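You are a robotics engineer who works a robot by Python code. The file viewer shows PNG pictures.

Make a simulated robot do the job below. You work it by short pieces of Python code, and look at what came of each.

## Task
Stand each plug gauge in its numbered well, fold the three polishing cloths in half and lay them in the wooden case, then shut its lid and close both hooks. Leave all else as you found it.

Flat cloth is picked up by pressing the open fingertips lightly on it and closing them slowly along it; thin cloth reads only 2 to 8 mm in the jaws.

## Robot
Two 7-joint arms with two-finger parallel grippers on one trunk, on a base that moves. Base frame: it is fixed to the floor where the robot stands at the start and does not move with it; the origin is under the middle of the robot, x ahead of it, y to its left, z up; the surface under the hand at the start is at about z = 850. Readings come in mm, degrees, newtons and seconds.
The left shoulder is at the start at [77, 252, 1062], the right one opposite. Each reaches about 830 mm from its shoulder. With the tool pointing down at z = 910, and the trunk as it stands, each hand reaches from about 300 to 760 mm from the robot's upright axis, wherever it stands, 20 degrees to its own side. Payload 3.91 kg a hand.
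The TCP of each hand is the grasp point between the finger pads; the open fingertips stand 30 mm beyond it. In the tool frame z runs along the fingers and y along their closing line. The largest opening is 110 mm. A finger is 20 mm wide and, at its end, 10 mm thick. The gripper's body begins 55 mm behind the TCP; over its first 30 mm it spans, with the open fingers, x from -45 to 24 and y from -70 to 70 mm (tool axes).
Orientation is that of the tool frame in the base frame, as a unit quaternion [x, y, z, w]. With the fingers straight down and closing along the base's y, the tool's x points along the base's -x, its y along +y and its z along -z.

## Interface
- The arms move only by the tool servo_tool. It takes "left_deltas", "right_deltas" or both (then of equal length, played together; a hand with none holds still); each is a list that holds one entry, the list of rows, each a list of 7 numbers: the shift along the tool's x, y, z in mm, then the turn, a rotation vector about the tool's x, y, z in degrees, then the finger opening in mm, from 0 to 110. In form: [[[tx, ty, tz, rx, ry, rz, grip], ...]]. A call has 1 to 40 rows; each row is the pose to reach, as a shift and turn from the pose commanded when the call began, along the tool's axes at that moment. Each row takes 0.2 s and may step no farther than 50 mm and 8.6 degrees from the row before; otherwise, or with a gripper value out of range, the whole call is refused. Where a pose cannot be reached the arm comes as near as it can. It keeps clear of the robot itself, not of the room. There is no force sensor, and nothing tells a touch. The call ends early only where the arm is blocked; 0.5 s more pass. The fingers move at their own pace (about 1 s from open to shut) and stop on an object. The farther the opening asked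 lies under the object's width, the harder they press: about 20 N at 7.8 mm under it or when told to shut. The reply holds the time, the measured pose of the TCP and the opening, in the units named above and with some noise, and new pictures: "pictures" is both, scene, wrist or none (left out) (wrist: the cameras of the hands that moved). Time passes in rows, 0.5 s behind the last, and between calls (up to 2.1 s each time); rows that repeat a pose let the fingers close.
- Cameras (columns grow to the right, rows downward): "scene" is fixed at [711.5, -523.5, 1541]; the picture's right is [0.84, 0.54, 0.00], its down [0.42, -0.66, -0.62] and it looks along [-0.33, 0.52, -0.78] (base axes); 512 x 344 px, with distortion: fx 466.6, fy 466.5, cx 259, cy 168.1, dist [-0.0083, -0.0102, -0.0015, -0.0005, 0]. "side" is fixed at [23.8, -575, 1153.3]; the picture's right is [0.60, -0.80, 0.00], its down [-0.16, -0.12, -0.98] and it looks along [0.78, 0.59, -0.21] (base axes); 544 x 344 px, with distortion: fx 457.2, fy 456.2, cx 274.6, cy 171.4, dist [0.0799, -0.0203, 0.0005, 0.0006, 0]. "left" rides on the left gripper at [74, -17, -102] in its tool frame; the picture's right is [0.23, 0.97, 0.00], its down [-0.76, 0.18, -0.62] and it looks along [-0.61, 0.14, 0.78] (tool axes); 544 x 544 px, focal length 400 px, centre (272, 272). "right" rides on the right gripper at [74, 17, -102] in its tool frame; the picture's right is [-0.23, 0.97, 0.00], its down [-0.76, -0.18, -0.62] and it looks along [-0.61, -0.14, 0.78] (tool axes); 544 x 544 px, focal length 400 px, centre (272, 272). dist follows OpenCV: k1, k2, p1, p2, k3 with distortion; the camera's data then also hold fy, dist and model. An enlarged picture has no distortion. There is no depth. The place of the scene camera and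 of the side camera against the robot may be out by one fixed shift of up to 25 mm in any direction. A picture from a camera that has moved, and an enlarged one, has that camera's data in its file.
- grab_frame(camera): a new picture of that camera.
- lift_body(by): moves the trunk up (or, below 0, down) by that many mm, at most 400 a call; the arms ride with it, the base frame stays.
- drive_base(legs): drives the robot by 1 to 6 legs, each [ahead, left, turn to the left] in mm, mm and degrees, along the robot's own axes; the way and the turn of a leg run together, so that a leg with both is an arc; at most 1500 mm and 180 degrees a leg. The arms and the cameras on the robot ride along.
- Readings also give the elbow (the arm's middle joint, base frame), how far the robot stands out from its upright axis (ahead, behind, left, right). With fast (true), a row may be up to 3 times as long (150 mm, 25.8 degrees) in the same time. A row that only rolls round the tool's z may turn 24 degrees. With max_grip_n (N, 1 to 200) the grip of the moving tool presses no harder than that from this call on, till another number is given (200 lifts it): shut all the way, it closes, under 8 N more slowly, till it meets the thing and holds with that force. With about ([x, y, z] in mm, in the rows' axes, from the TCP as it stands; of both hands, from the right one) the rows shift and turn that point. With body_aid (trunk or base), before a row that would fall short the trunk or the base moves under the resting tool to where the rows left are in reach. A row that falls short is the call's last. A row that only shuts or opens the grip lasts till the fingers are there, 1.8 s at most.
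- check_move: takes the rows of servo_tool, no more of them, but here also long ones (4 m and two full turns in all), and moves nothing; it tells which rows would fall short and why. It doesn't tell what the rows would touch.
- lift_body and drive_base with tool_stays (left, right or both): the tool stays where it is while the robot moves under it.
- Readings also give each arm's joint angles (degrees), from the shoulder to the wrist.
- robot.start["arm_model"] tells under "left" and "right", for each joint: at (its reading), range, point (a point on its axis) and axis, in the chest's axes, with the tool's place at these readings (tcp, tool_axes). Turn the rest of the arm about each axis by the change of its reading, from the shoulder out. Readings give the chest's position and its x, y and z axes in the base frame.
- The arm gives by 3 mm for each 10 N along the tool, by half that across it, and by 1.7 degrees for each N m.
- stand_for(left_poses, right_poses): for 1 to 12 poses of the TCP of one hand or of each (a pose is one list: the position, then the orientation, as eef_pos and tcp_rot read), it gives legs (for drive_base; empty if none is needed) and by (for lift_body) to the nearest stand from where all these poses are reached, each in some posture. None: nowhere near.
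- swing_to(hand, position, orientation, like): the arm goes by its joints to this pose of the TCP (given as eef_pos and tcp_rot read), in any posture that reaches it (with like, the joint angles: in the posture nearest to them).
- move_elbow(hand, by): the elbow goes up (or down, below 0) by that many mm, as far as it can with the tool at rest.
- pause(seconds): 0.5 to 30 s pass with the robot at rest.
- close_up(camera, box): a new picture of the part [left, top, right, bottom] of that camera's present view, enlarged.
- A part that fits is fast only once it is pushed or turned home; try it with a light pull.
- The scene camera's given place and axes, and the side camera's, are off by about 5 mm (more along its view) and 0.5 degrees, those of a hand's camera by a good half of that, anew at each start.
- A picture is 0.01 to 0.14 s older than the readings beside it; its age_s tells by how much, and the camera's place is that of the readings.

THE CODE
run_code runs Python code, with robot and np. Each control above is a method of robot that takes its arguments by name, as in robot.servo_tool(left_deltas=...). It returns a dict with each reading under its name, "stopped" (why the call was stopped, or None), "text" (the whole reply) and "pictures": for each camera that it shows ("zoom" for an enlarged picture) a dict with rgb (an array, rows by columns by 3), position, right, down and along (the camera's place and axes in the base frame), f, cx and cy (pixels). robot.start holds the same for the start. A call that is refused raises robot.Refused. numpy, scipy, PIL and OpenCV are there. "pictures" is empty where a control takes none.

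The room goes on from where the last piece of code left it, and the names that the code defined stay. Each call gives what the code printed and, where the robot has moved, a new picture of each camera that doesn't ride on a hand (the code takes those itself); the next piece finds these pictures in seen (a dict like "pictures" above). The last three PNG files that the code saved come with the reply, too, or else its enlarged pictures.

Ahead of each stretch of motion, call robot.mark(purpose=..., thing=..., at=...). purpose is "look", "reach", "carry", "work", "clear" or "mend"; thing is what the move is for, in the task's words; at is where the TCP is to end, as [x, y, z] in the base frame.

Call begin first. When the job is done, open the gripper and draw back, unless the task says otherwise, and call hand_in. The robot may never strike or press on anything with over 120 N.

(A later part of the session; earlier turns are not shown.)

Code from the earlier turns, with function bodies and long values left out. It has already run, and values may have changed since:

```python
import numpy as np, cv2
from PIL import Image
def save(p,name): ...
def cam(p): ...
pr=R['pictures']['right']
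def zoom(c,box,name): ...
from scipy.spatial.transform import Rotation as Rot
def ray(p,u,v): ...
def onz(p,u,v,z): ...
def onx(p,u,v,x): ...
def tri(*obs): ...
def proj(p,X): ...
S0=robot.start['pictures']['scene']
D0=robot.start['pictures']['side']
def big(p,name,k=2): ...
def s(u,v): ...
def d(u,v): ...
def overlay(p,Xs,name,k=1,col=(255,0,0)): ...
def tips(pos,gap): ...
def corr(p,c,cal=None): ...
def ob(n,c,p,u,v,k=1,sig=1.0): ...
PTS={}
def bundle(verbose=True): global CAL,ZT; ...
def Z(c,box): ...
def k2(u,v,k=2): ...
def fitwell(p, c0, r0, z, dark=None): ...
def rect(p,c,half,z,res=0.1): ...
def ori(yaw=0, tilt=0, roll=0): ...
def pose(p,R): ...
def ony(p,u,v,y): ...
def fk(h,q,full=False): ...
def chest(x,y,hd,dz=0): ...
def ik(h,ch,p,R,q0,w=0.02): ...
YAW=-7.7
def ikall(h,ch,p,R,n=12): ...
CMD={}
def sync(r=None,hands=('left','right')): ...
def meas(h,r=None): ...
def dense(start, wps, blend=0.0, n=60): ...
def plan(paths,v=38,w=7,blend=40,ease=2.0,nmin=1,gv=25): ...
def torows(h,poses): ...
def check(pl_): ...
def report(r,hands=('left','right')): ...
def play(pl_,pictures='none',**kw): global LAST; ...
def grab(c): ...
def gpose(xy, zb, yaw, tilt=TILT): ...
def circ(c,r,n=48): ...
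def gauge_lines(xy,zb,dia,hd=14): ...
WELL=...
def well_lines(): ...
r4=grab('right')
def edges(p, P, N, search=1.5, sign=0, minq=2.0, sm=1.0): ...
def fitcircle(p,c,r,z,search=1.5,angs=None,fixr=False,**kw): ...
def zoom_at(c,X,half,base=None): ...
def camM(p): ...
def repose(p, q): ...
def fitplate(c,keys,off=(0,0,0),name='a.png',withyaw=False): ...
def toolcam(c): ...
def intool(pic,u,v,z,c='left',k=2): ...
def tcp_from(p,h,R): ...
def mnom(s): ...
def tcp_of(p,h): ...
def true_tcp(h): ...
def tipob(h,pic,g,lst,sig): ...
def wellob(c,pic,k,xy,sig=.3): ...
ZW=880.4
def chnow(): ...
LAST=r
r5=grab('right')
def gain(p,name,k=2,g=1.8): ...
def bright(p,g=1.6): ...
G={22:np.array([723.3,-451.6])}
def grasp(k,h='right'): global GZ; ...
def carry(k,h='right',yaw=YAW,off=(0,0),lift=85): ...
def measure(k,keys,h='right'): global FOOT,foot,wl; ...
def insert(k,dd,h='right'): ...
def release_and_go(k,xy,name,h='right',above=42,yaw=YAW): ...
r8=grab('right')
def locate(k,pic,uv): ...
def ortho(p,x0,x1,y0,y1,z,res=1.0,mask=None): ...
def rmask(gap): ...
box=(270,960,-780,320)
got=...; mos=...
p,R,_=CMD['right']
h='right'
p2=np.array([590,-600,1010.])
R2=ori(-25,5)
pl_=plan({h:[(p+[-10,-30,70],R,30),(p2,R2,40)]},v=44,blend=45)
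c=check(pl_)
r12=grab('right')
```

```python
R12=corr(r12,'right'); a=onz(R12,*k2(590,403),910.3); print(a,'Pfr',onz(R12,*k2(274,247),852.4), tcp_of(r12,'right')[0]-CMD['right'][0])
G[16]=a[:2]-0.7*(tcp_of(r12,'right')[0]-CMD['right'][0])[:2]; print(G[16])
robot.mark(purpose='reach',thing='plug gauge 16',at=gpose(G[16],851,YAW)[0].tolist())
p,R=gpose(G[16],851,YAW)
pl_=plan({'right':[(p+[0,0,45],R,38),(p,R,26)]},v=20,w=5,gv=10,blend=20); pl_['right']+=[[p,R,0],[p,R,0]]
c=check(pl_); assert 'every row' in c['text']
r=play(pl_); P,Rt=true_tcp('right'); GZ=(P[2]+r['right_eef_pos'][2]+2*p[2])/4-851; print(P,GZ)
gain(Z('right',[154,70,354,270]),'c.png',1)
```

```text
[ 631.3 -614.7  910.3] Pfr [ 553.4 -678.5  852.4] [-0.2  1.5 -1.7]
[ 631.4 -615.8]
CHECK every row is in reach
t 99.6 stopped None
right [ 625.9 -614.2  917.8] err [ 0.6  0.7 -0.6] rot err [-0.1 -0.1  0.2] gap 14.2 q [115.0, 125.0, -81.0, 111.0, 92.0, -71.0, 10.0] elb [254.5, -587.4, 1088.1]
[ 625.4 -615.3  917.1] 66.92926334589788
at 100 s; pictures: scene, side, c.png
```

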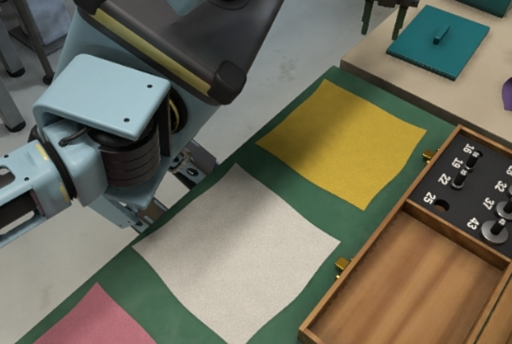

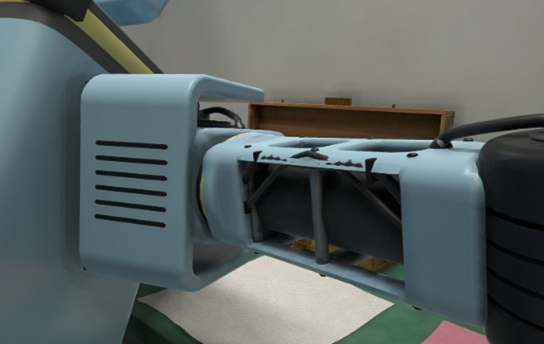

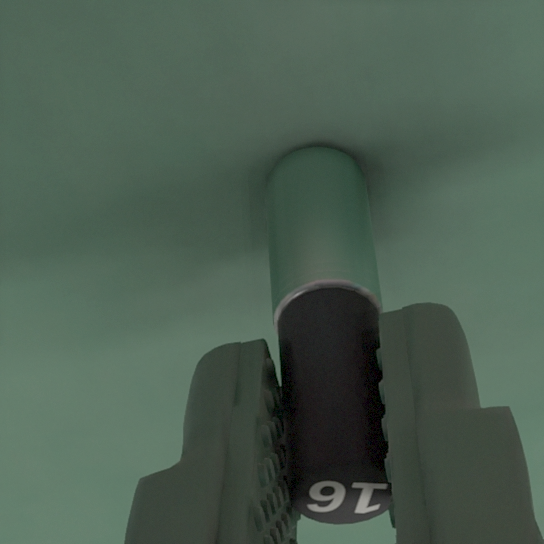

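```python
r=carry(16,off=(-1,0)); dd=measure(16,[25,16])
```

```text
CHECK every row is in reach
t 104.9 stopped None
right [768.  170.3 958.5] err [ 0.4 -1.  -1.3] rot err [ 0.  -0.1  0.3] gap 14.2 q [131.0, -6.0, -88.0, 61.0, 77.0, -94.0, 88.0] elb [633.5, -120.5, 1110.8]
16 [-1.08, 0.57, 0.18] 74
plate offset [-3.36, 1.19, 3.13] med res 0.04
n 46 foot in tool [16.7  0.4 65.2] foot [773.9 170.7 892.5] well [771.4 171.6 883.5] d [-2.58, 0.95, -8.93]
at 105 s; pictures: scene, side, a.png, b.png
```

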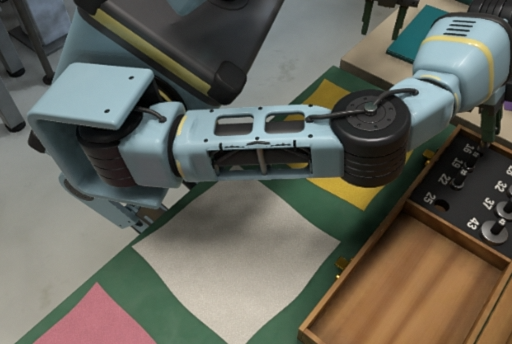

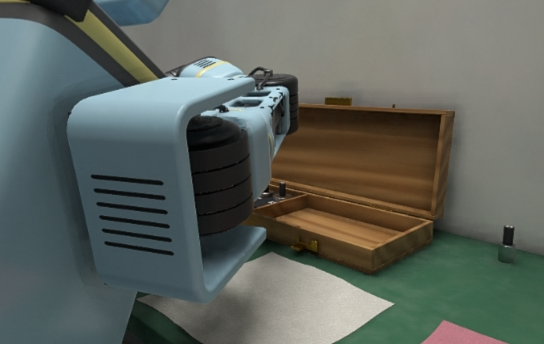

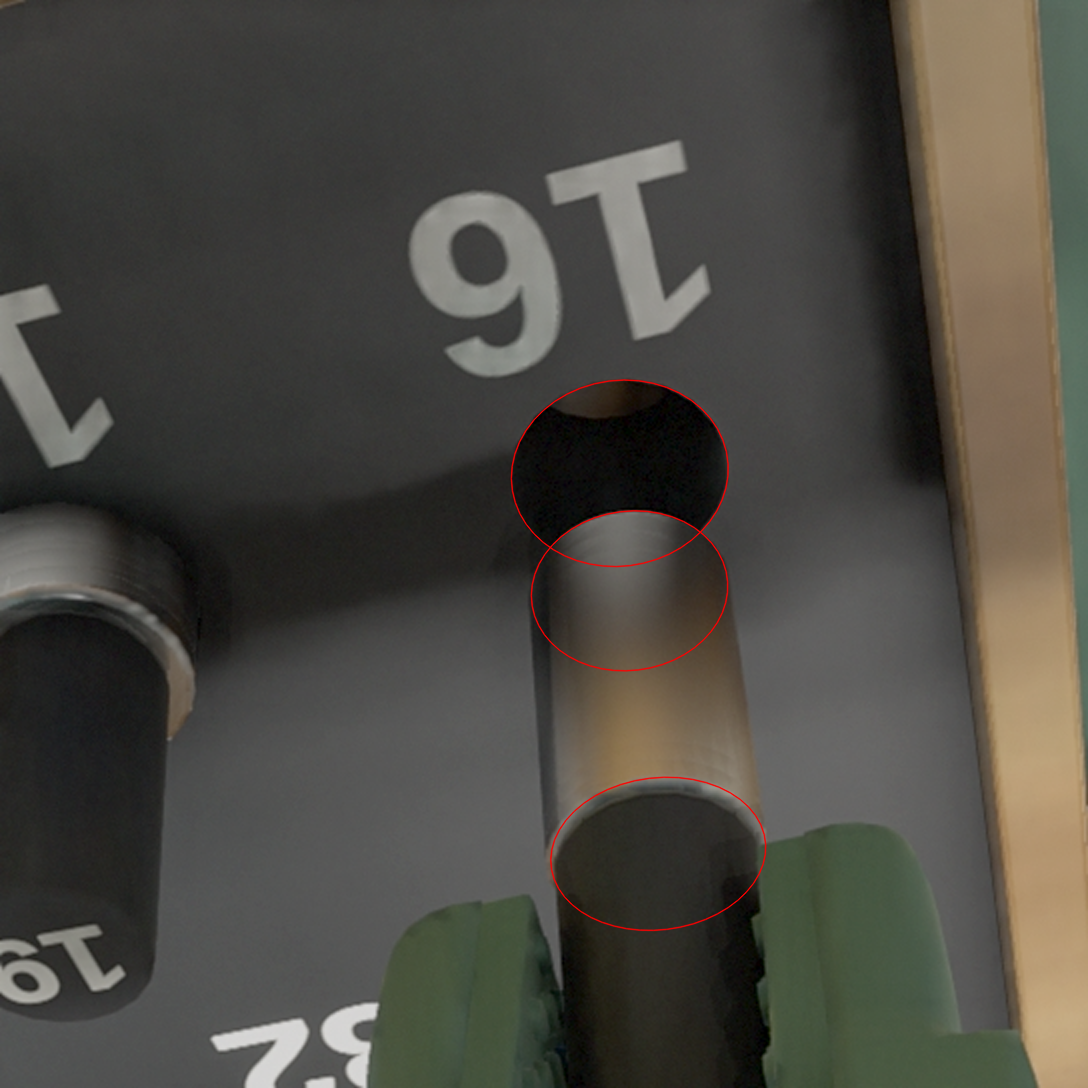

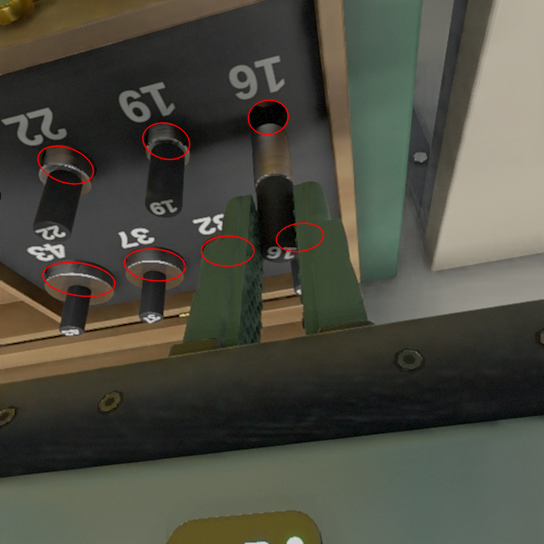

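```python
zz=Z('scene',[445,120,512,170]); ZS=corr(zz,'scene')
f=fitcircle(ZS,WELL[16],8.6,ZW,search=2); print('well',f[:2])
overlay(bright(ZS),[circ((*f[0][:2],ZW),8.6),circ((*f[0][:2],ZW+13.5),7.7),circ((*f[0][:2],ZW+41),7.7)],'a.png',2)
```

```text
well (array([775.3, 170.9,   8.6]), 25)
at 105 s; pictures: a.png
```

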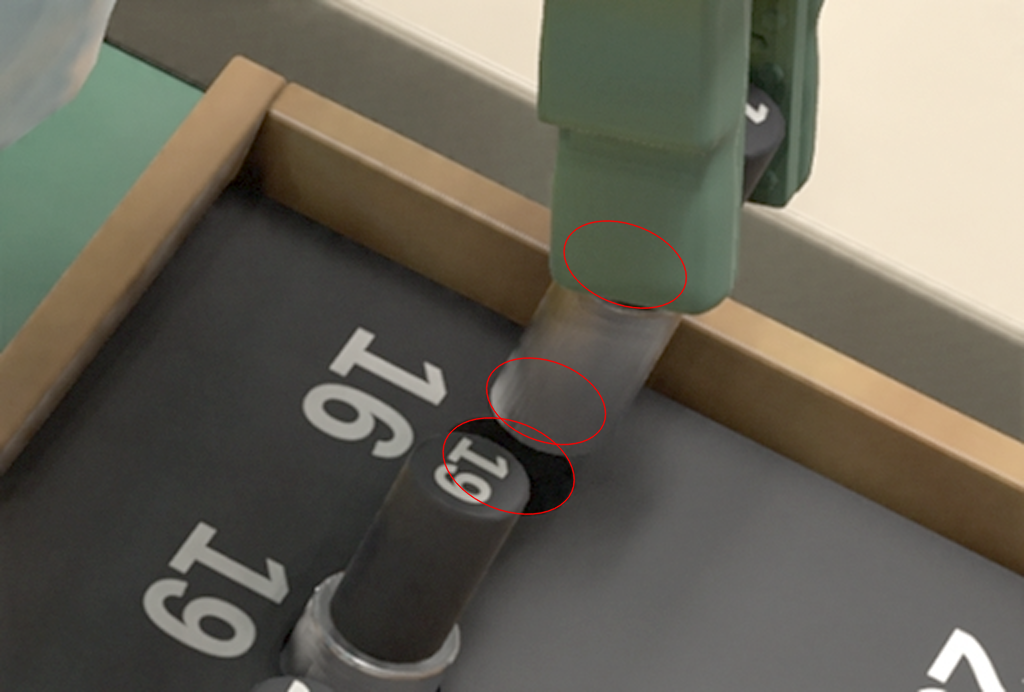

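```python
ok=insert(16,np.array([-0.9,0.5,-11.6]))
gain(Z('right',[154,70,354,270]),'a.png',1)
```

```text
t 106.2 stopped None
right [767.7 171.7 942.8] err [ 1.  -0.1  0.6] rot err [-0.1 -0.1  0.2] gap 14.2 q [129.0, -6.0, -89.0, 62.0, 76.0, -93.0, 89.0] elb [637.3, -119.6, 1100.4]
lag -0.3 shift px [0 0] score 0.96
t 107.1 stopped None
right [766.6 171.5 929.2] err [-0.1 -0.3 -0. ] rot err [-0.1 -0.1  0.2] gap 14.2 q [128.0, -6.0, -90.0, 62.0, 75.0, -92.0, 90.0] elb [634.9, -120.5, 1092.9]
at 107 s; pictures: scene, side, a.png
```

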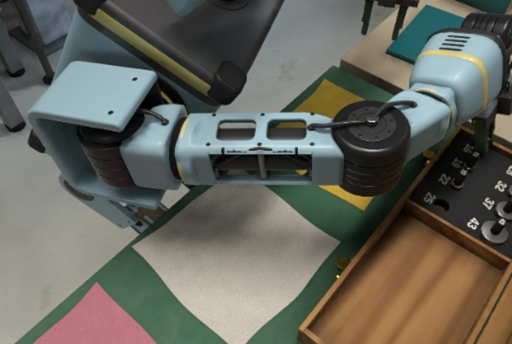

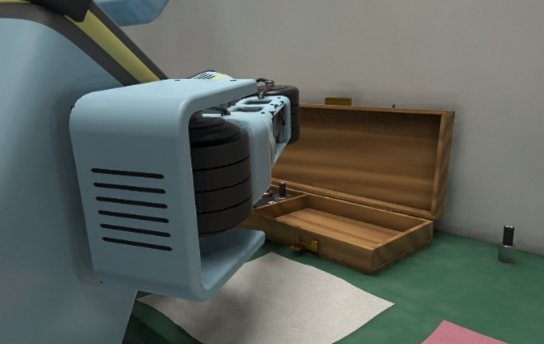

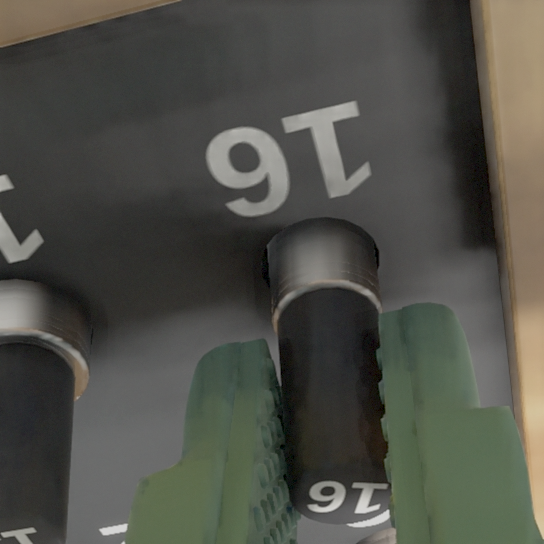

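```python
r=release_and_go(16,(842,-451.5),'plug gauge 25')
r13=grab('right'); gain(r13,'a.png')
```

```text
t 108.6 stopped None
right [762.9 171.8 966.4] err [0.2 0.  1.2] rot err [-0.1 -0.1  0.2] gap 26.9 q [131.0, -6.0, -87.0, 62.0, 76.0, -96.0, 88.0] elb [631.9, -117.4, 1112.1]
CHECK every row is in reach
t 112.4 stopped None
right [ 835.7 -450.6  961.5] err [-0.2  0.1  1.1] rot err [-0.  -0.2 -0.1] gap 40.1 q [124.0, 81.0, -79.0, 95.0, 80.0, -87.0, 36.0] elb [495.1, -557.3, 1069.6]
at 112 s; pictures: scene, side, a.png
```

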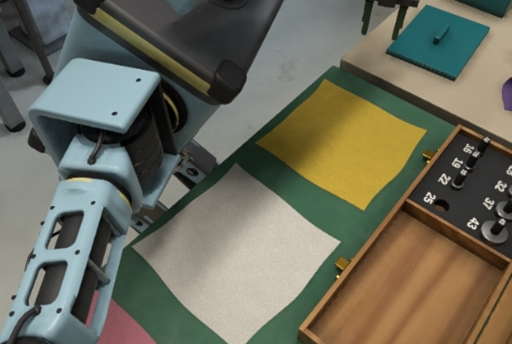

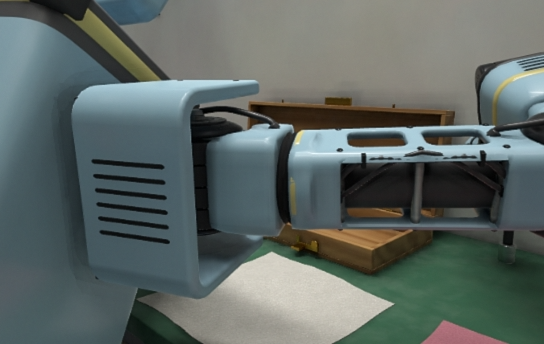

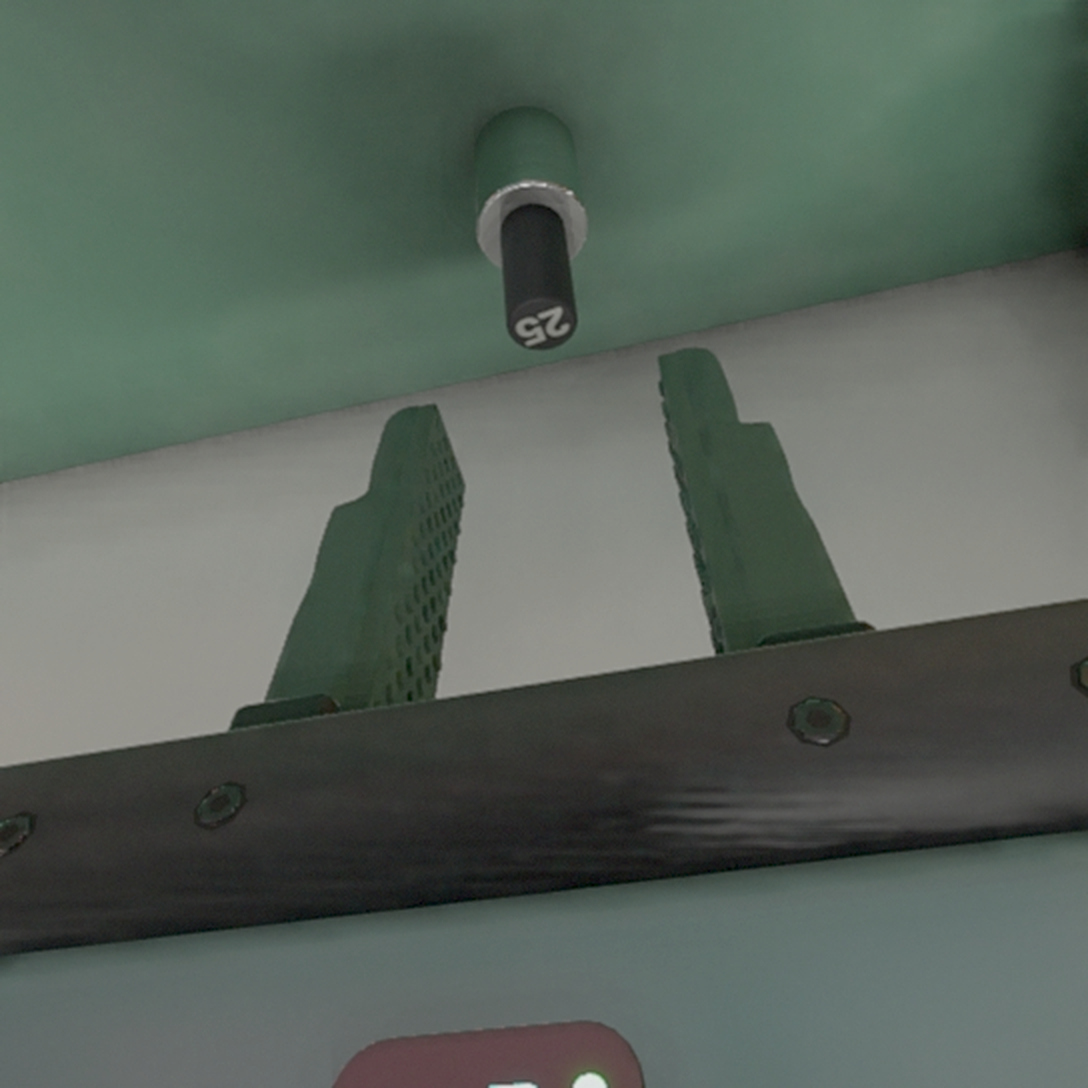

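```python
locate(25,r13,(542,324))
grasp(25)
r=carry(25,off=(-1,0)); dd=measure(25,[25])
zz=Z('scene',[410,165,490,225]); ZS=corr(zz,'scene')
f=fitcircle(ZS,WELL[25],13.1,ZW,search=2); print('well',f[:2])
overlay(bright(ZS),[circ((*f[0][:2],ZW),13.1),circ((*f[0][:2],ZW+13.5),12.2),circ((*f[0][:2],ZW+41),12.2)],'b.png',2)
```

```text
25 [ 844.2 -451. ] (array([ 844.1, -451.2,   12.1]), 25) [1.2 0.9 2.4] -> [ 843.3 -451.7]
t 114.8 stopped None
right [ 838.5 -451.1  919.6] err [ 1.3 -0.3  1.2] rot err [-0.  -0.1 -0.2] gap 14.3 q [119.0, 82.0, -81.0, 96.0, 78.0, -80.0, 37.0] elb [491.2, -561.9, 1062.6]
tcp by cam [ 838.1 -449.6  919.1] GZ 67.88840438387365
CHECK every row is in reach
t 118.6 stopped None
right [749.   21.1 959.1] err [ 1.5 -0.2 -0.7] rot err [-0.  -0.1 -0.2] gap 14.3 q [130.0, 22.0, -87.0, 99.0, 78.0, -98.0, 98.0] elb [667.2, -272.6, 1111.1]
25 [-1.78, -0.09, 0.12] 57
plate offset [-2.87, 0.23, 1.52] med res 0.05
n 53 foot in tool [18.8  0.4 65.4] foot [752.3  21.6 891.8] well [751.8  20.7 881.9] d [-0.5, -0.87, -9.83]
well (array([754.7,  19.7,  13.2]), 36)
at 119 s; pictures: scene, side, a.png, b.png
```

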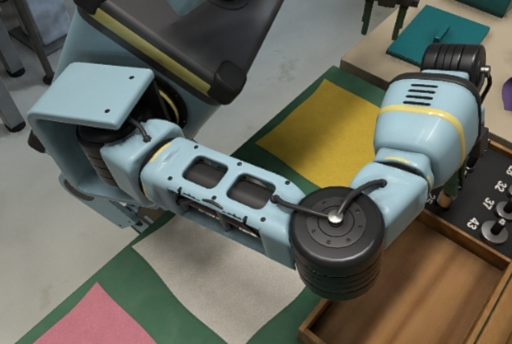

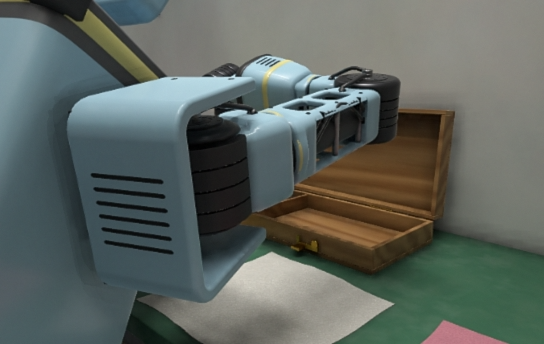

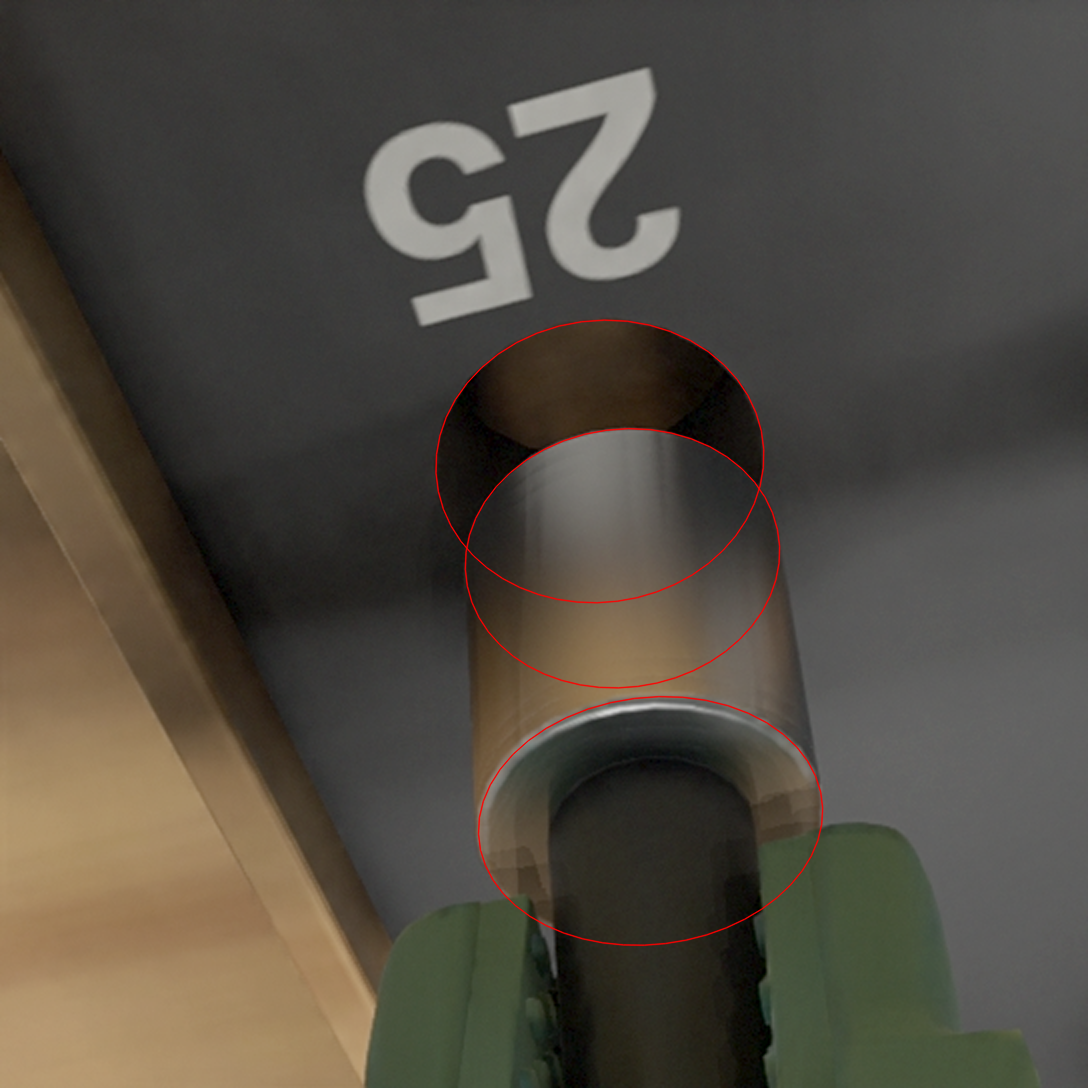

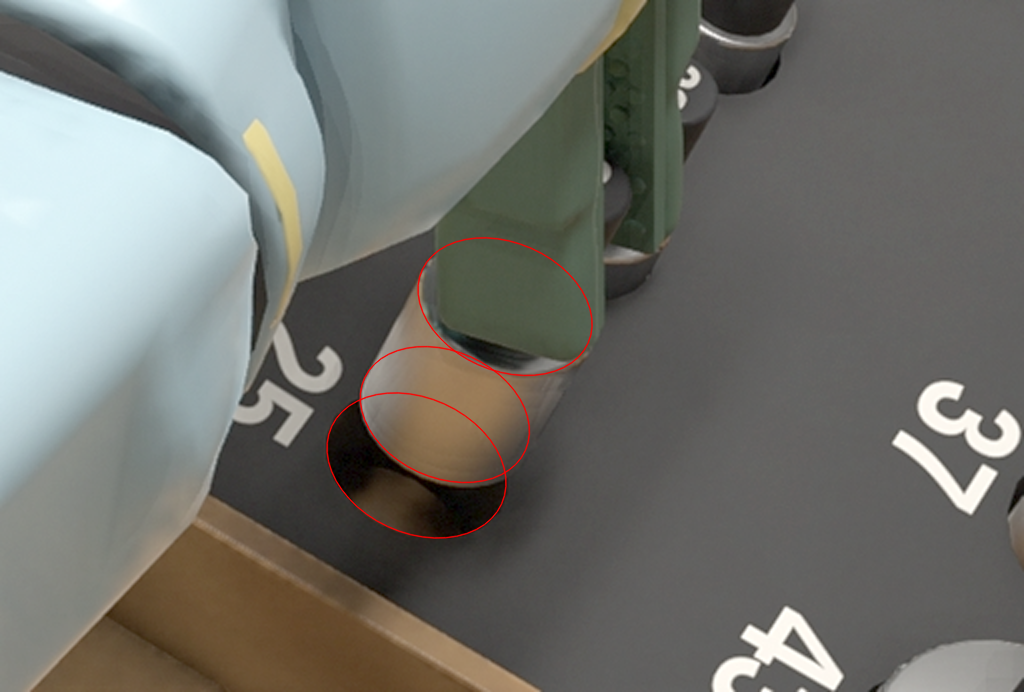

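```python
ok=insert(25,np.array([-0.1,-0.8,-11.0]))
gain(Z('right',[154,70,354,270]),'a.png',1)
cA=np.array([650.8,-302.7]); cB=np.array([721.5,211.1]); 
ev=(cB-cA)/np.linalg.norm(cB-cA); eu=np.array([ev[1],-ev[0]]); CY=np.degrees(np.arctan2(eu[1],eu[0])); print('case yaw',CY)
def T(u,v,z): return np.array([*(u*eu+v*ev),z])
def uv(X): X=np.array(X); return np.array([X[0]*eu[0]+X[1]*eu[1],X[0]*ev[0]+X[1]*ev[1],*X[2:]])
print('case FR',uv(cA),'FL',uv(cB))
for n in ('tYnl','tYnr','tYfr','tYfl','tWnl','tWfl','tWfr','tPfl'): print(n,uv(PTS[n]))
def cori(h,yaw=None,lean=0):
    # fingers close along the depth axis, camera on the outer side; lean>0: fingers point away from the robot
    yaw=CY if yaw is None else yaw
    return Rot.from_euler('z',yaw,degrees=True)*Rot.from_euler('y',-lean,degrees=True)*ori(-90 if h=='left' else 90,0)
qs={'left':np.array([130,30,-80,110,90,-90,0.]),'right':np.array([130,30,-80,110,90,-90,0.])}
def test(st,items):
    ch=chest(*T(st[0],st[1],0)[:2],CY+(st[2] if len(st)>2 else 0)); print('stand',st)
    for n,u,v,z,lean in items:
        for h,sg in (('left',1),('right',-1)):
            q,e,el=ik(h,ch,T(u,v+sg*95,z),cori(h,lean=lean),qs[h]); print('  ',n,h,q.round(0),round(e,1),uv(el).round(0))
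lay=[('hang',835,-65,1000,25),('laid',730,-65,900,25)]
test((180,0),[('Y',514,168,880,0),('W',513,-152,880,0),('Wup',540,-152,1040,10)]+lay)
test((180,-330),[('P',520,-475,880,0)]+lay)
```

```text
t 119.9 stopped None
right [747.8  20.  942.4] err [ 0.4 -0.5 -0.4] rot err [-0.  -0.1 -0.2] gap 14.3 q [129.0, 22.0, -88.0, 100.0, 77.0, -97.0, 99.0] elb [668.6, -278.0, 1097.8]
lag -1.0 shift px [0 0] score 0.76
t 120.8 stopped None
right [748.3  21.5 930. ] err [0.9 1.  0.2] rot err [-0.  -0.1 -0.2] gap 14.3 q [127.0, 22.0, -88.0, 100.0, 75.0, -96.0, 99.0] elb [669.0, -277.2, 1090.6]
case yaw -7.83482227188753
case FR [ 686.  -211.2] FL [686.  307.5]
tYnl [386.1 291.7 852.4]
tYnr [389.8  45.  852.3]
tYfr [640.8  45.  852.5]
tYfl [635.6 295.  852.5]
tWnl [394.5 -19.5 852.5]
tWfl [645.2 -33.8 852.5]
tWfr [ 632.1 -282.4  852.2]
tPfl [ 638.8 -346.8  852. ]
stand (180, 0)
   Y left [125.  69. -92. 144.  92. -90. -15.] 0.1 [ 405.  552. 1069.]
   Y right [128.   1. -93. 111.  94. -86.  20.] 0.0 [ 589. -226. 1091.]
   W left [128.   3. -93. 114.  94. -86.  20.] 0.0 [ 590.  241. 1092.]
   W right [126.  65. -92. 144.  92. -90. -11.] 0.1 [ 423. -542. 1072.]
   Wup left [147.   4. -82. 107. 106. -95.  14.] 0.0 [ 560.  246. 1203.]
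   Wup right [ 146.   62.  -79.  135.  111. -101.  -14.] 0.0 [ 423. -531. 1141.]
   hang left [134.  10. -90.  71.  79. -84. -29.] 0.0 [ 582.  283. 1133.]
   hang right [133.  30. -88.  83.  79. -84. -36.] 0.0 [ 555. -390. 1122.]
   laid left [128.  19. -95. 102.  70. -83.  -5.] 0.0 [ 581.  330. 1091.]
   laid right [126.  40. -93. 113.  68. -82. -15.] 0.0 [ 530. -444. 1078.]
stand (180, -330)
   P left [128.   5. -93. 114.  94. -86.  19.] 0.0 [ 590.  -80. 1091.]
   P right [126.  63. -92. 143.  92. -89. -11.] 0.1 [ 433. -866. 1073.]
   hang left [131.  51. -84.  83.  81. -82. -59.] 0.0 [ 486.  163. 1100.]
   hang right [135. -23. -90.  33.  79. -80. -33.] 27.3 [ 545. -424. 1125.]
   laid left [122.  68. -87. 112.  73. -74. -44.] 0.0 [ 407.  221. 1062.]
   laid right [126. -17. -93.  63.  71. -84.  -8.] 0.0 [ 566. -457. 1082.]
at 121 s; pictures: scene, side, a.png
```

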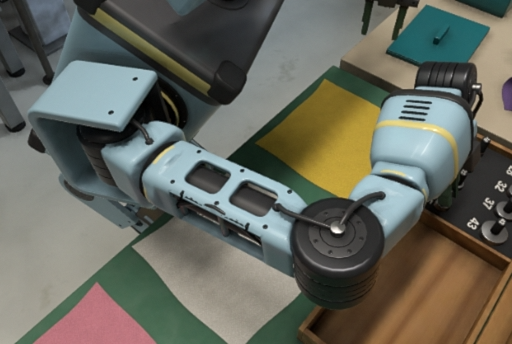

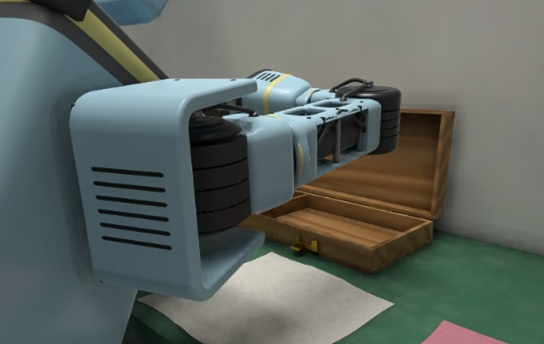

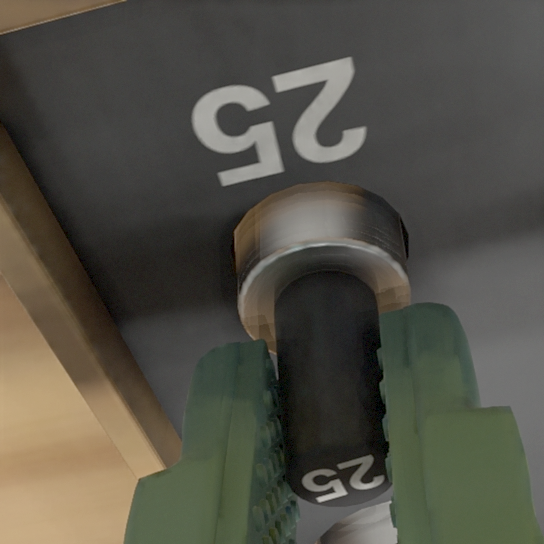

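```python
test((135,0),[('Y',514,168,880,0),('W',513,-152,880,0),('Wup',540,-152,1040,10)]+lay)
test((135,-320),[('P',520,-475,880,0),('Pup',540,-475,1030,10)])
def orthoT(p,u0,u1,v0,v1,z,res=0.5):
    us=np.arange(u1,u0,-res); vs=np.arange(v1,v0,-res)
    U,V=np.meshgrid(us,vs,indexing='ij'); P=np.stack([U*eu[0]+V*ev[0],U*eu[1]+V*ev[1],np.full_like(U,z)],-1).reshape(-1,3)
    q=proj(p,P).T.reshape(*U.shape,2).astype(np.float32)
    return cv2.remap(p['rgb'],q[...,0],q[...,1],cv2.INTER_LINEAR),us,vs
def gridT(p,u0,u1,v0,v1,z,name,res=0.5,step=50):
    im,us,vs=orthoT(p,u0,u1,v0,v1,z,res); im=np.ascontiguousarray(im)
    for u in range(int(np.ceil(u0/step))*step,int(u1),step):
        y=int((u1-u)/res); cv2.line(im,(0,y),(im.shape[1],y),(0,200,255),1); cv2.putText(im,str(u),(2,y-2),0,.45,(0,255,255),1)
    for v in range(int(np.ceil(v0/step))*step,int(v1),step):
        x=int((v1-v)/res); cv2.line(im,(x,0),(x,im.shape[0]),(0,200,255),1); cv2.putText(im,str(v),(x+2,12),0,.45,(0,255,255),1)
    Image.fromarray(im).save(name)
SC=corr(S0,'scene')
im,us,vs=orthoT(SC,360,680,-320,320,852.4)
hsv=cv2.cvtColor(im,cv2.COLOR_RGB2HSV); cl=(im[...,0].astype(int)-im[...,1]>-12)&(im[...,0]>90)
for v in (265,255,170,85,75,-55,-65,-150,-235,-245):
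    j=np.argmin(abs(vs-v)); i=np.where(cl[:,j])[0]; i=i[(us[i]>372)&(us[i]<668)]; print(v,us[i].min(),us[i].max(),(us[i].min()+us[i].max())/2)
for u in (514,):
    i=np.argmin(abs(us-u)); d=np.where(np.diff(cl[i].astype(int))!=0)[0]; print(u,vs[d])
gridT(SC,360,900,-320,320,852.4,'a.png',.6)
```

```text
stand (135, 0)
   Y left [126.  65. -92. 135.  92. -90. -20.] 0.0 [ 380.  541. 1071.]
   Y right [127.   2. -93. 104.  94. -86.  11.] 0.0 [ 545. -234. 1088.]
   W left [127.   5. -93. 107.  94. -86.  12.] 0.0 [ 545.  249. 1089.]
   W right [126.  62. -93. 135.  92. -89. -17.] 0.0 [ 394. -532. 1073.]
   Wup left [146.   5. -84. 100. 104. -95.   6.] 0.0 [ 518.  250. 1197.]
   Wup right [ 145.   59.  -83.  127.  107. -100.  -19.] 0.0 [ 393. -521. 1143.]
   hang left [133.   4. -89.  55.  79. -82. -39.] 0.0 [ 540.  247. 1127.]
   hang right [133.  24. -88.  69.  79. -82. -44.] 0.0 [ 524. -358. 1120.]
   laid left [127.  16. -94.  91.  70. -81. -13.] 0.0 [ 539.  318. 1086.]
   laid right [125.  37. -92. 103.  69. -79. -22.] 0.0 [ 496. -428. 1076.]
stand (135, -320)
   P left [127.   4. -93. 105.  94. -86.  10.] 0.0 [ 545.  -73. 1088.]
   P right [126.  62. -93. 134.  92. -89. -18.] 0.0 [ 394. -852. 1073.]
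   Pup left [145.   4. -85. 100. 103. -94.   7.] 0.0 [ 520.  -73. 1191.]
   Pup right [144.  60. -83. 128. 105. -99. -20.] 0.0 [ 390. -844. 1137.]
265 388.5 638.0 513.25
255 390.0 638.0 514.0
170 391.0 647.0 519.0
85 390.5 640.0 515.25
75 390.0 640.0 515.0
-55 397.0 644.5 520.75
-65 397.5 667.5 532.5
-150 391.5 647.0 519.25
-235 386.0 635.0 510.5
-245 384.5 634.0 509.25
514 [ 293.    23.5  -27.5 -284. ]
at 121 s; pictures: a.png
```

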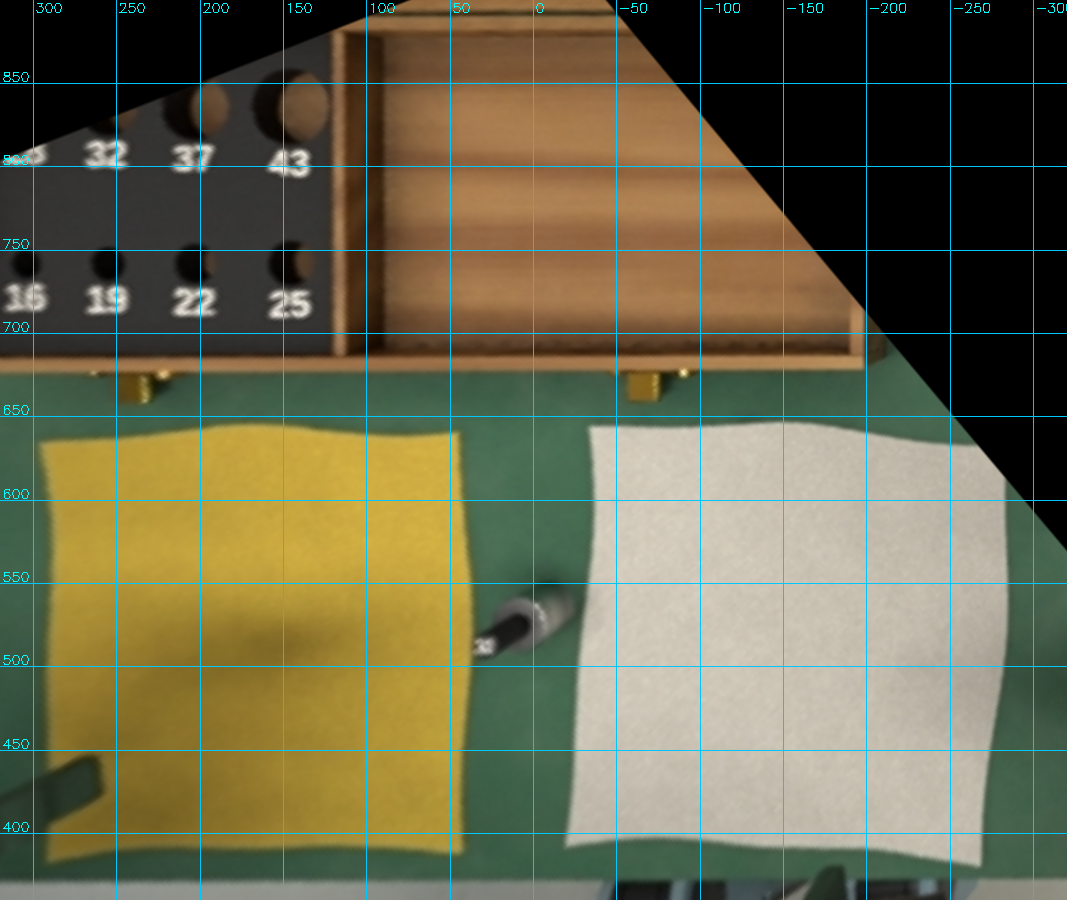

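```python
p,R,_=CMD['right']; h='right'
robot.mark(purpose='clear',thing='plug gauge 25',at=(p+[-20,0,75]).tolist())
play({h:[[p,R,27],[p,R,27],[p+[-1,0,12],R,27],[p+[-4,0,36],R,27],[p+[-12,0,62],R,35],[p+[-20,0,75],R,45]]})
r14=grab('right'); gain(r14,'a.png')
def drive_to(u,v,hd=None,**kw):
    global LAST
    x0,y0,h0=LAST['robot x, y, heading']; hd=CY if hd is None else hd
    d=T(u,v,0)[:2]-[x0,y0]; a=np.radians(hd-h0); m=np.radians(h0)+a/2
    b=np.array([[np.cos(m),np.sin(m)],[-np.sin(m),np.cos(m)]])@d/np.sinc(a/2/np.pi)
    r=robot.drive_base(legs=[[float(b[0]),float(b[1]),float(hd-h0)]],**kw); LAST=r
    for hh in ('left','right'):
        P,Rt=true_tcp(hh); p,Rm=meas(hh); CMD[hh]=[(P+p)/2,Rt*Rot.from_rotvec((Rt.inv()*Rm).as_rotvec()/2),CMD[hh][2]]
    print('stopped',r['stopped'],r['robot x, y, heading'],uv(r['robot x, y, heading'][:2]),[uv(CMD[hh][0]) for hh in CMD])
    return r
robot.mark(purpose='reach',thing='yellow polishing cloth',at=T(514,72,880).tolist())
r=drive_to(135,0)
```

```text
t 122.6 stopped None
right [ 727.4   20.9 1004.2] err [-0.   0.4 -0.6] rot err [ 0.1 -0.2 -0.1] gap 45.0 q [134.0, 21.0, -84.0, 100.0, 83.0, -102.0, 100.0] elb [662.3, -275.9, 1130.1]
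stopped None [133.8, -15.7, -8.0] [134.7   2.7] [array([ 517.1,  226.4, 1011.4]), array([ 664.5,  -73.4, 1003.3])]
at 124 s; pictures: scene, side, a.png
```

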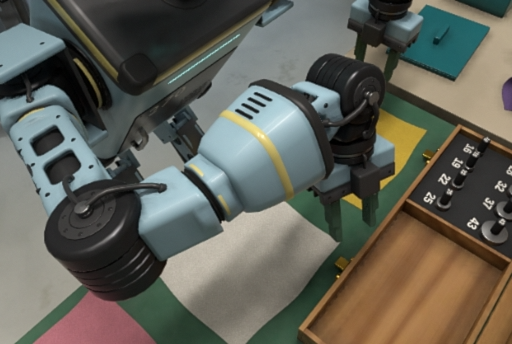

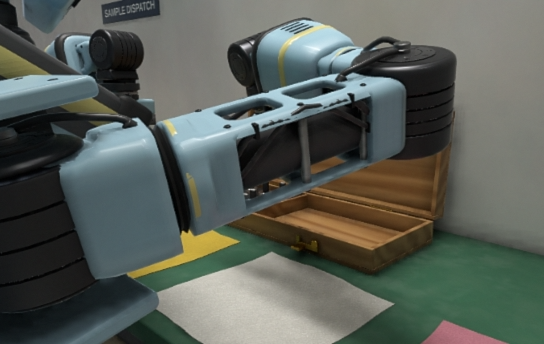

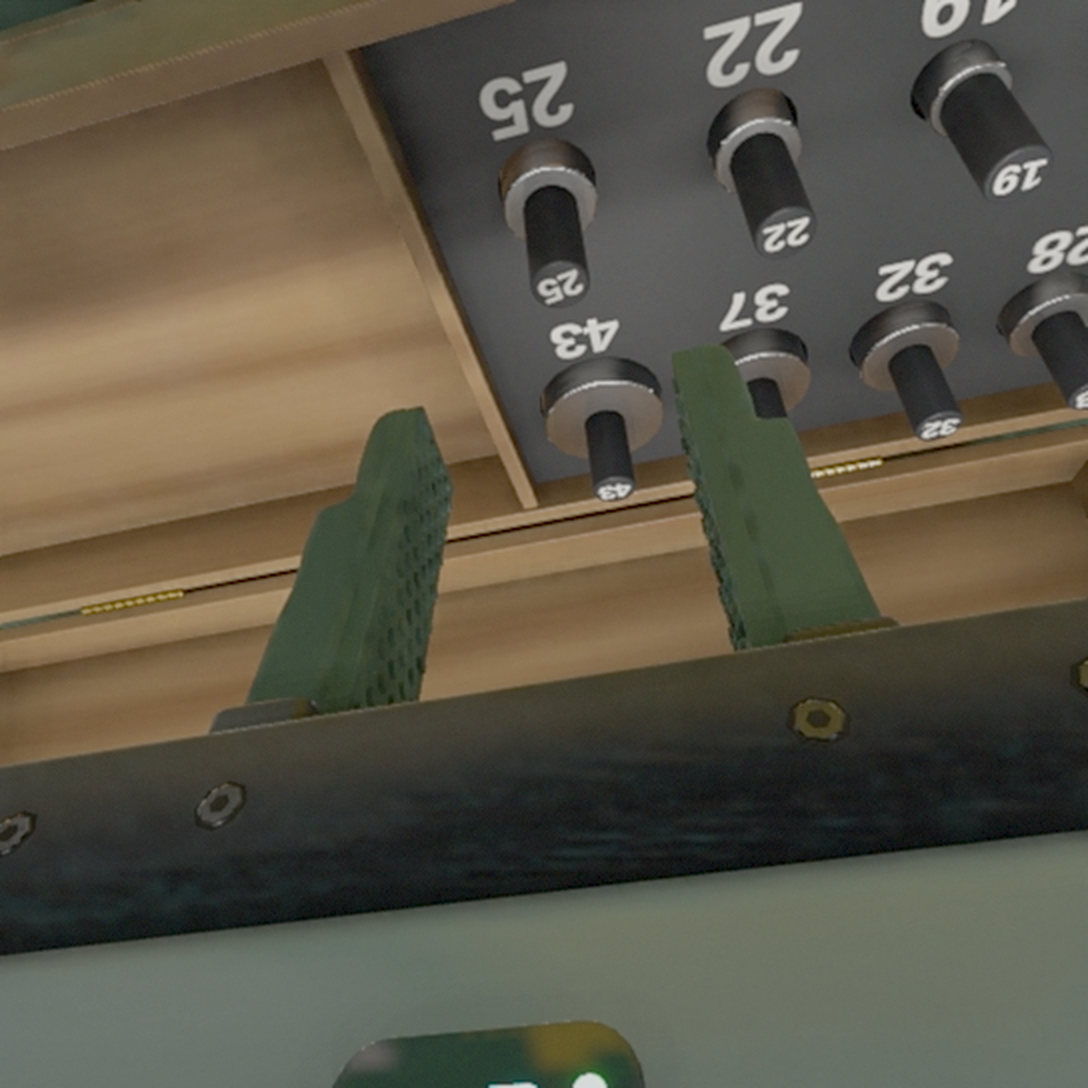

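```python
OP=50
pl_=plan({'left':[(T(514,261,935),cori('left'),OP),(T(514,261,896),cori('left'),OP)],'right':[(T(520,62,940),cori('right',CY-6),OP),(T(514.5,71,896),cori('right'),OP)]},v=36,w=8,blend=25)
c=check(pl_); assert 'every row' in c['text']
r=play(pl_)
a=grab('left'); b=grab('right'); 
Image.fromarray(np.hstack([a['rgb'],b['rgb']])).save('a.png')
for h in CMD: print(h,uv(true_tcp(h)[0]),uv(meas(h)[0]))
```

```text
CHECK every row is in reach
t 128.2 stopped None
left [544.2 190.  895.1] err [-0.6  1.5 -0.9] rot err [-0.2 -0.1 -0. ] gap 49.4 q [121.0, 64.0, -83.0, 135.0, 94.0, -94.0, -19.0] elb [455.3, 484.2, 1058.1]
right [518.4   1.  896.5] err [-1.   0.8  0.5] rot err [-0.1 -0.2 -0.1] gap 49.2 q [123.0, 3.0, -85.0, 104.0, 91.0, -94.0, 11.0] elb [505.9, -304.4, 1062.5]
left [512.  260.3 896.5] [513.2 262.4 895.1]
right [512.   73.5 896.7] [513.4  71.7 896.5]
at 128 s; pictures: scene, side, a.png
```

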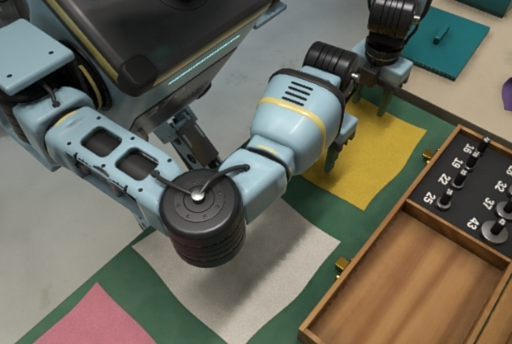

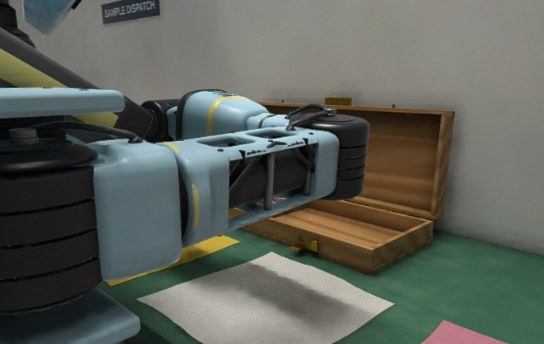

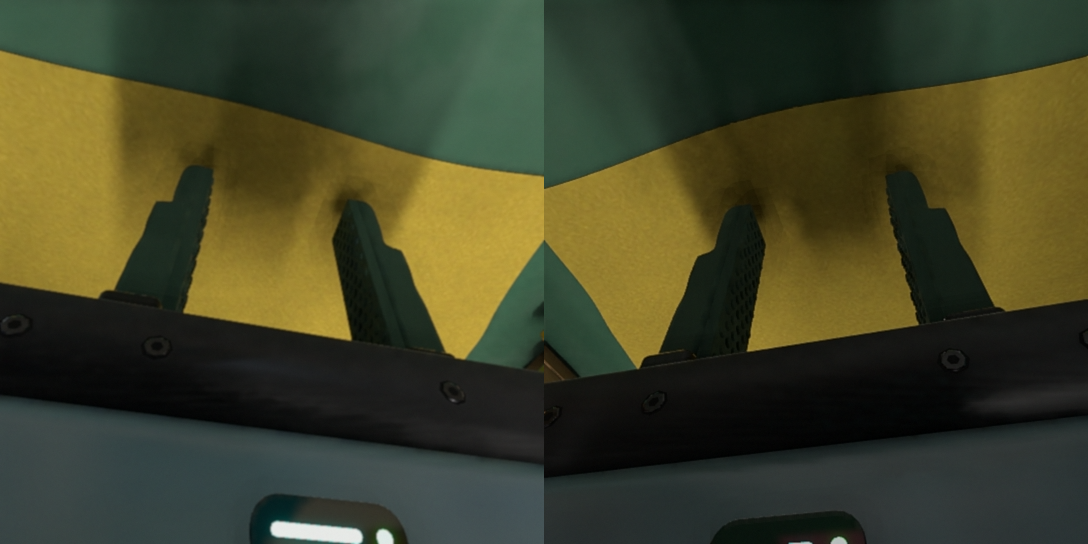

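```python
def both(name='a.png',g=1.3):
    a=grab('left'); b=grab('right'); Image.fromarray(np.hstack([bright(a,g)['rgb'],bright(b,g)['rgb']])).save(name); return a,b
def pinch(z=880,du=(0,0)):
    pl_={}
    for h,d in zip(('left','right'),du):
        p,R,g=CMD[h]; p=p+T(d,0,0); z0=p[2]; P=lambda zz:np.array([p[0],p[1],zz])
        pl_[h]=[[P(z0+(z-z0)*f),R,g] for f in (.4,.75,.92,1)]+[[P(z),R,g]]+[[P(z),R,x] for x in (44,38,32,26,20,14,8,0,0)]
    return play(pl_)
r=pinch(880,(1.2,1.5))
both()
for h in CMD: print(h,uv(true_tcp(h)[0]),uv(meas(h)[0]))
```

```text
t 136.5 stopped None
left [544.7 187.8 882.2] err [-1.3 -0.5  2.2] rot err [-0.  -0.3 -0.1] gap 2.4 q [119.0, 64.0, -84.0, 135.0, 91.0, -93.0, -19.0] elb [458.4, 483.8, 1049.9]
right [519.7   1.2 881.9] err [-1.2  1.2  1.9] rot err [-0.  -0.2 -0.2] gap 2.4 q [121.0, 3.0, -87.0, 104.0, 90.0, -94.0, 11.0] elb [508.5, -307.3, 1055.0]
left [514.6 260.3 882.4] [514.  260.3 882.2]
right [513.5  73.4 882. ] [514.7  72.  881.9]
at 137 s; pictures: scene, side, a.png
```

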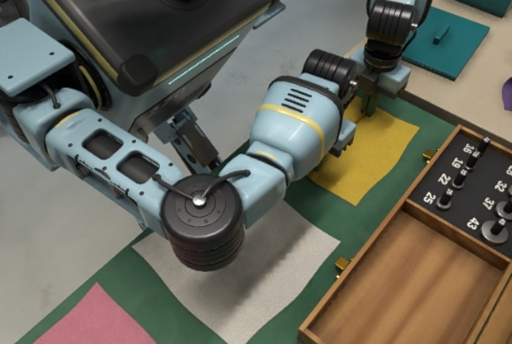

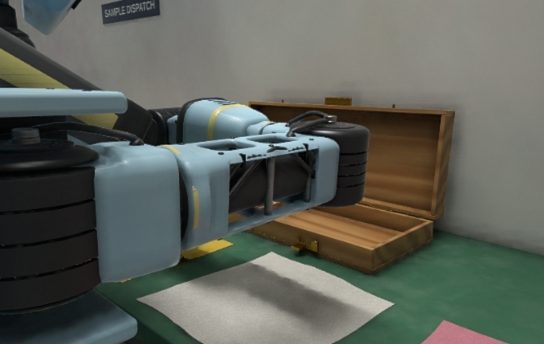

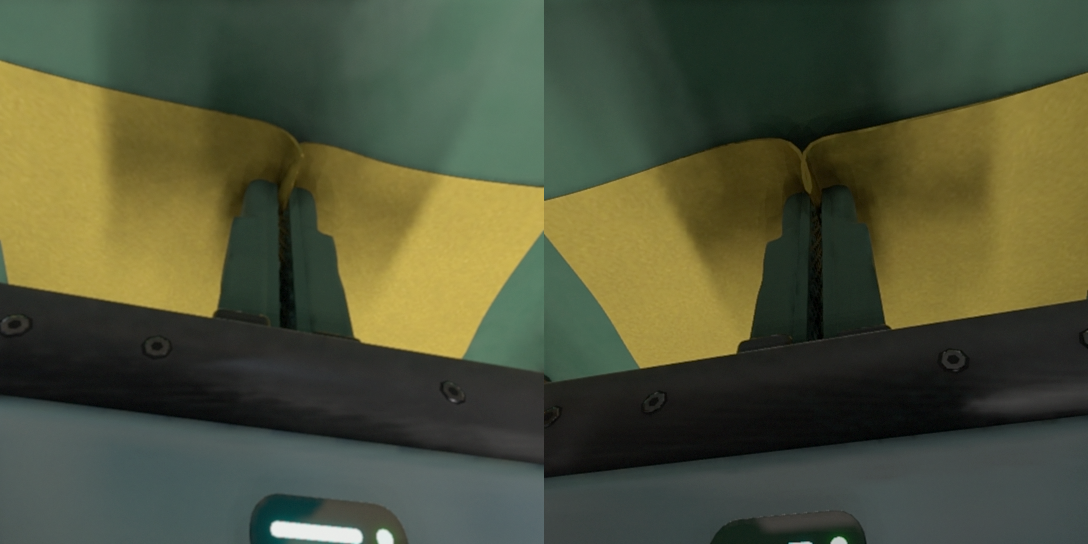

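```python
robot.mark(purpose='work',thing='yellow polishing cloth',at=T(520,72,1040).tolist())
pl_=plan({h:[(CMD[h][0]+T(0,0,100),None,0),(CMD[h][0]+T(10,0,160),None,0)] for h in CMD},v=20,blend=30,ease=3)
c=check(pl_); assert 'every row' in c['text']
r=play(pl_); both(); big(Z('scene',[240,60,460,230]),'b.png'); big(Z('side',[60,130,300,300]),'c.png')
```

```text
CHECK every row is in reach
t 139.4 stopped None
left [ 553.6  187.4 1040.1] err [-2.3  0.4  0.1] rot err [-0.1 -0.2 -0.1] gap 2.4 q [139.0, 58.0, -76.0, 124.0, 114.0, -107.0, -20.0] elb [468.4, 462.8, 1126.7]
right [ 530.8    0.6 1039.9] err [ 0.   2.  -0.1] rot err [ 0.1  0.1 -0.2] gap 2.4 q [141.0, 2.0, -79.0, 94.0, 109.0, -99.0, 6.0] elb [486.6, -301.1, 1169.7]
at 140 s; pictures: scene, side, a.png, b.png, c.png
```

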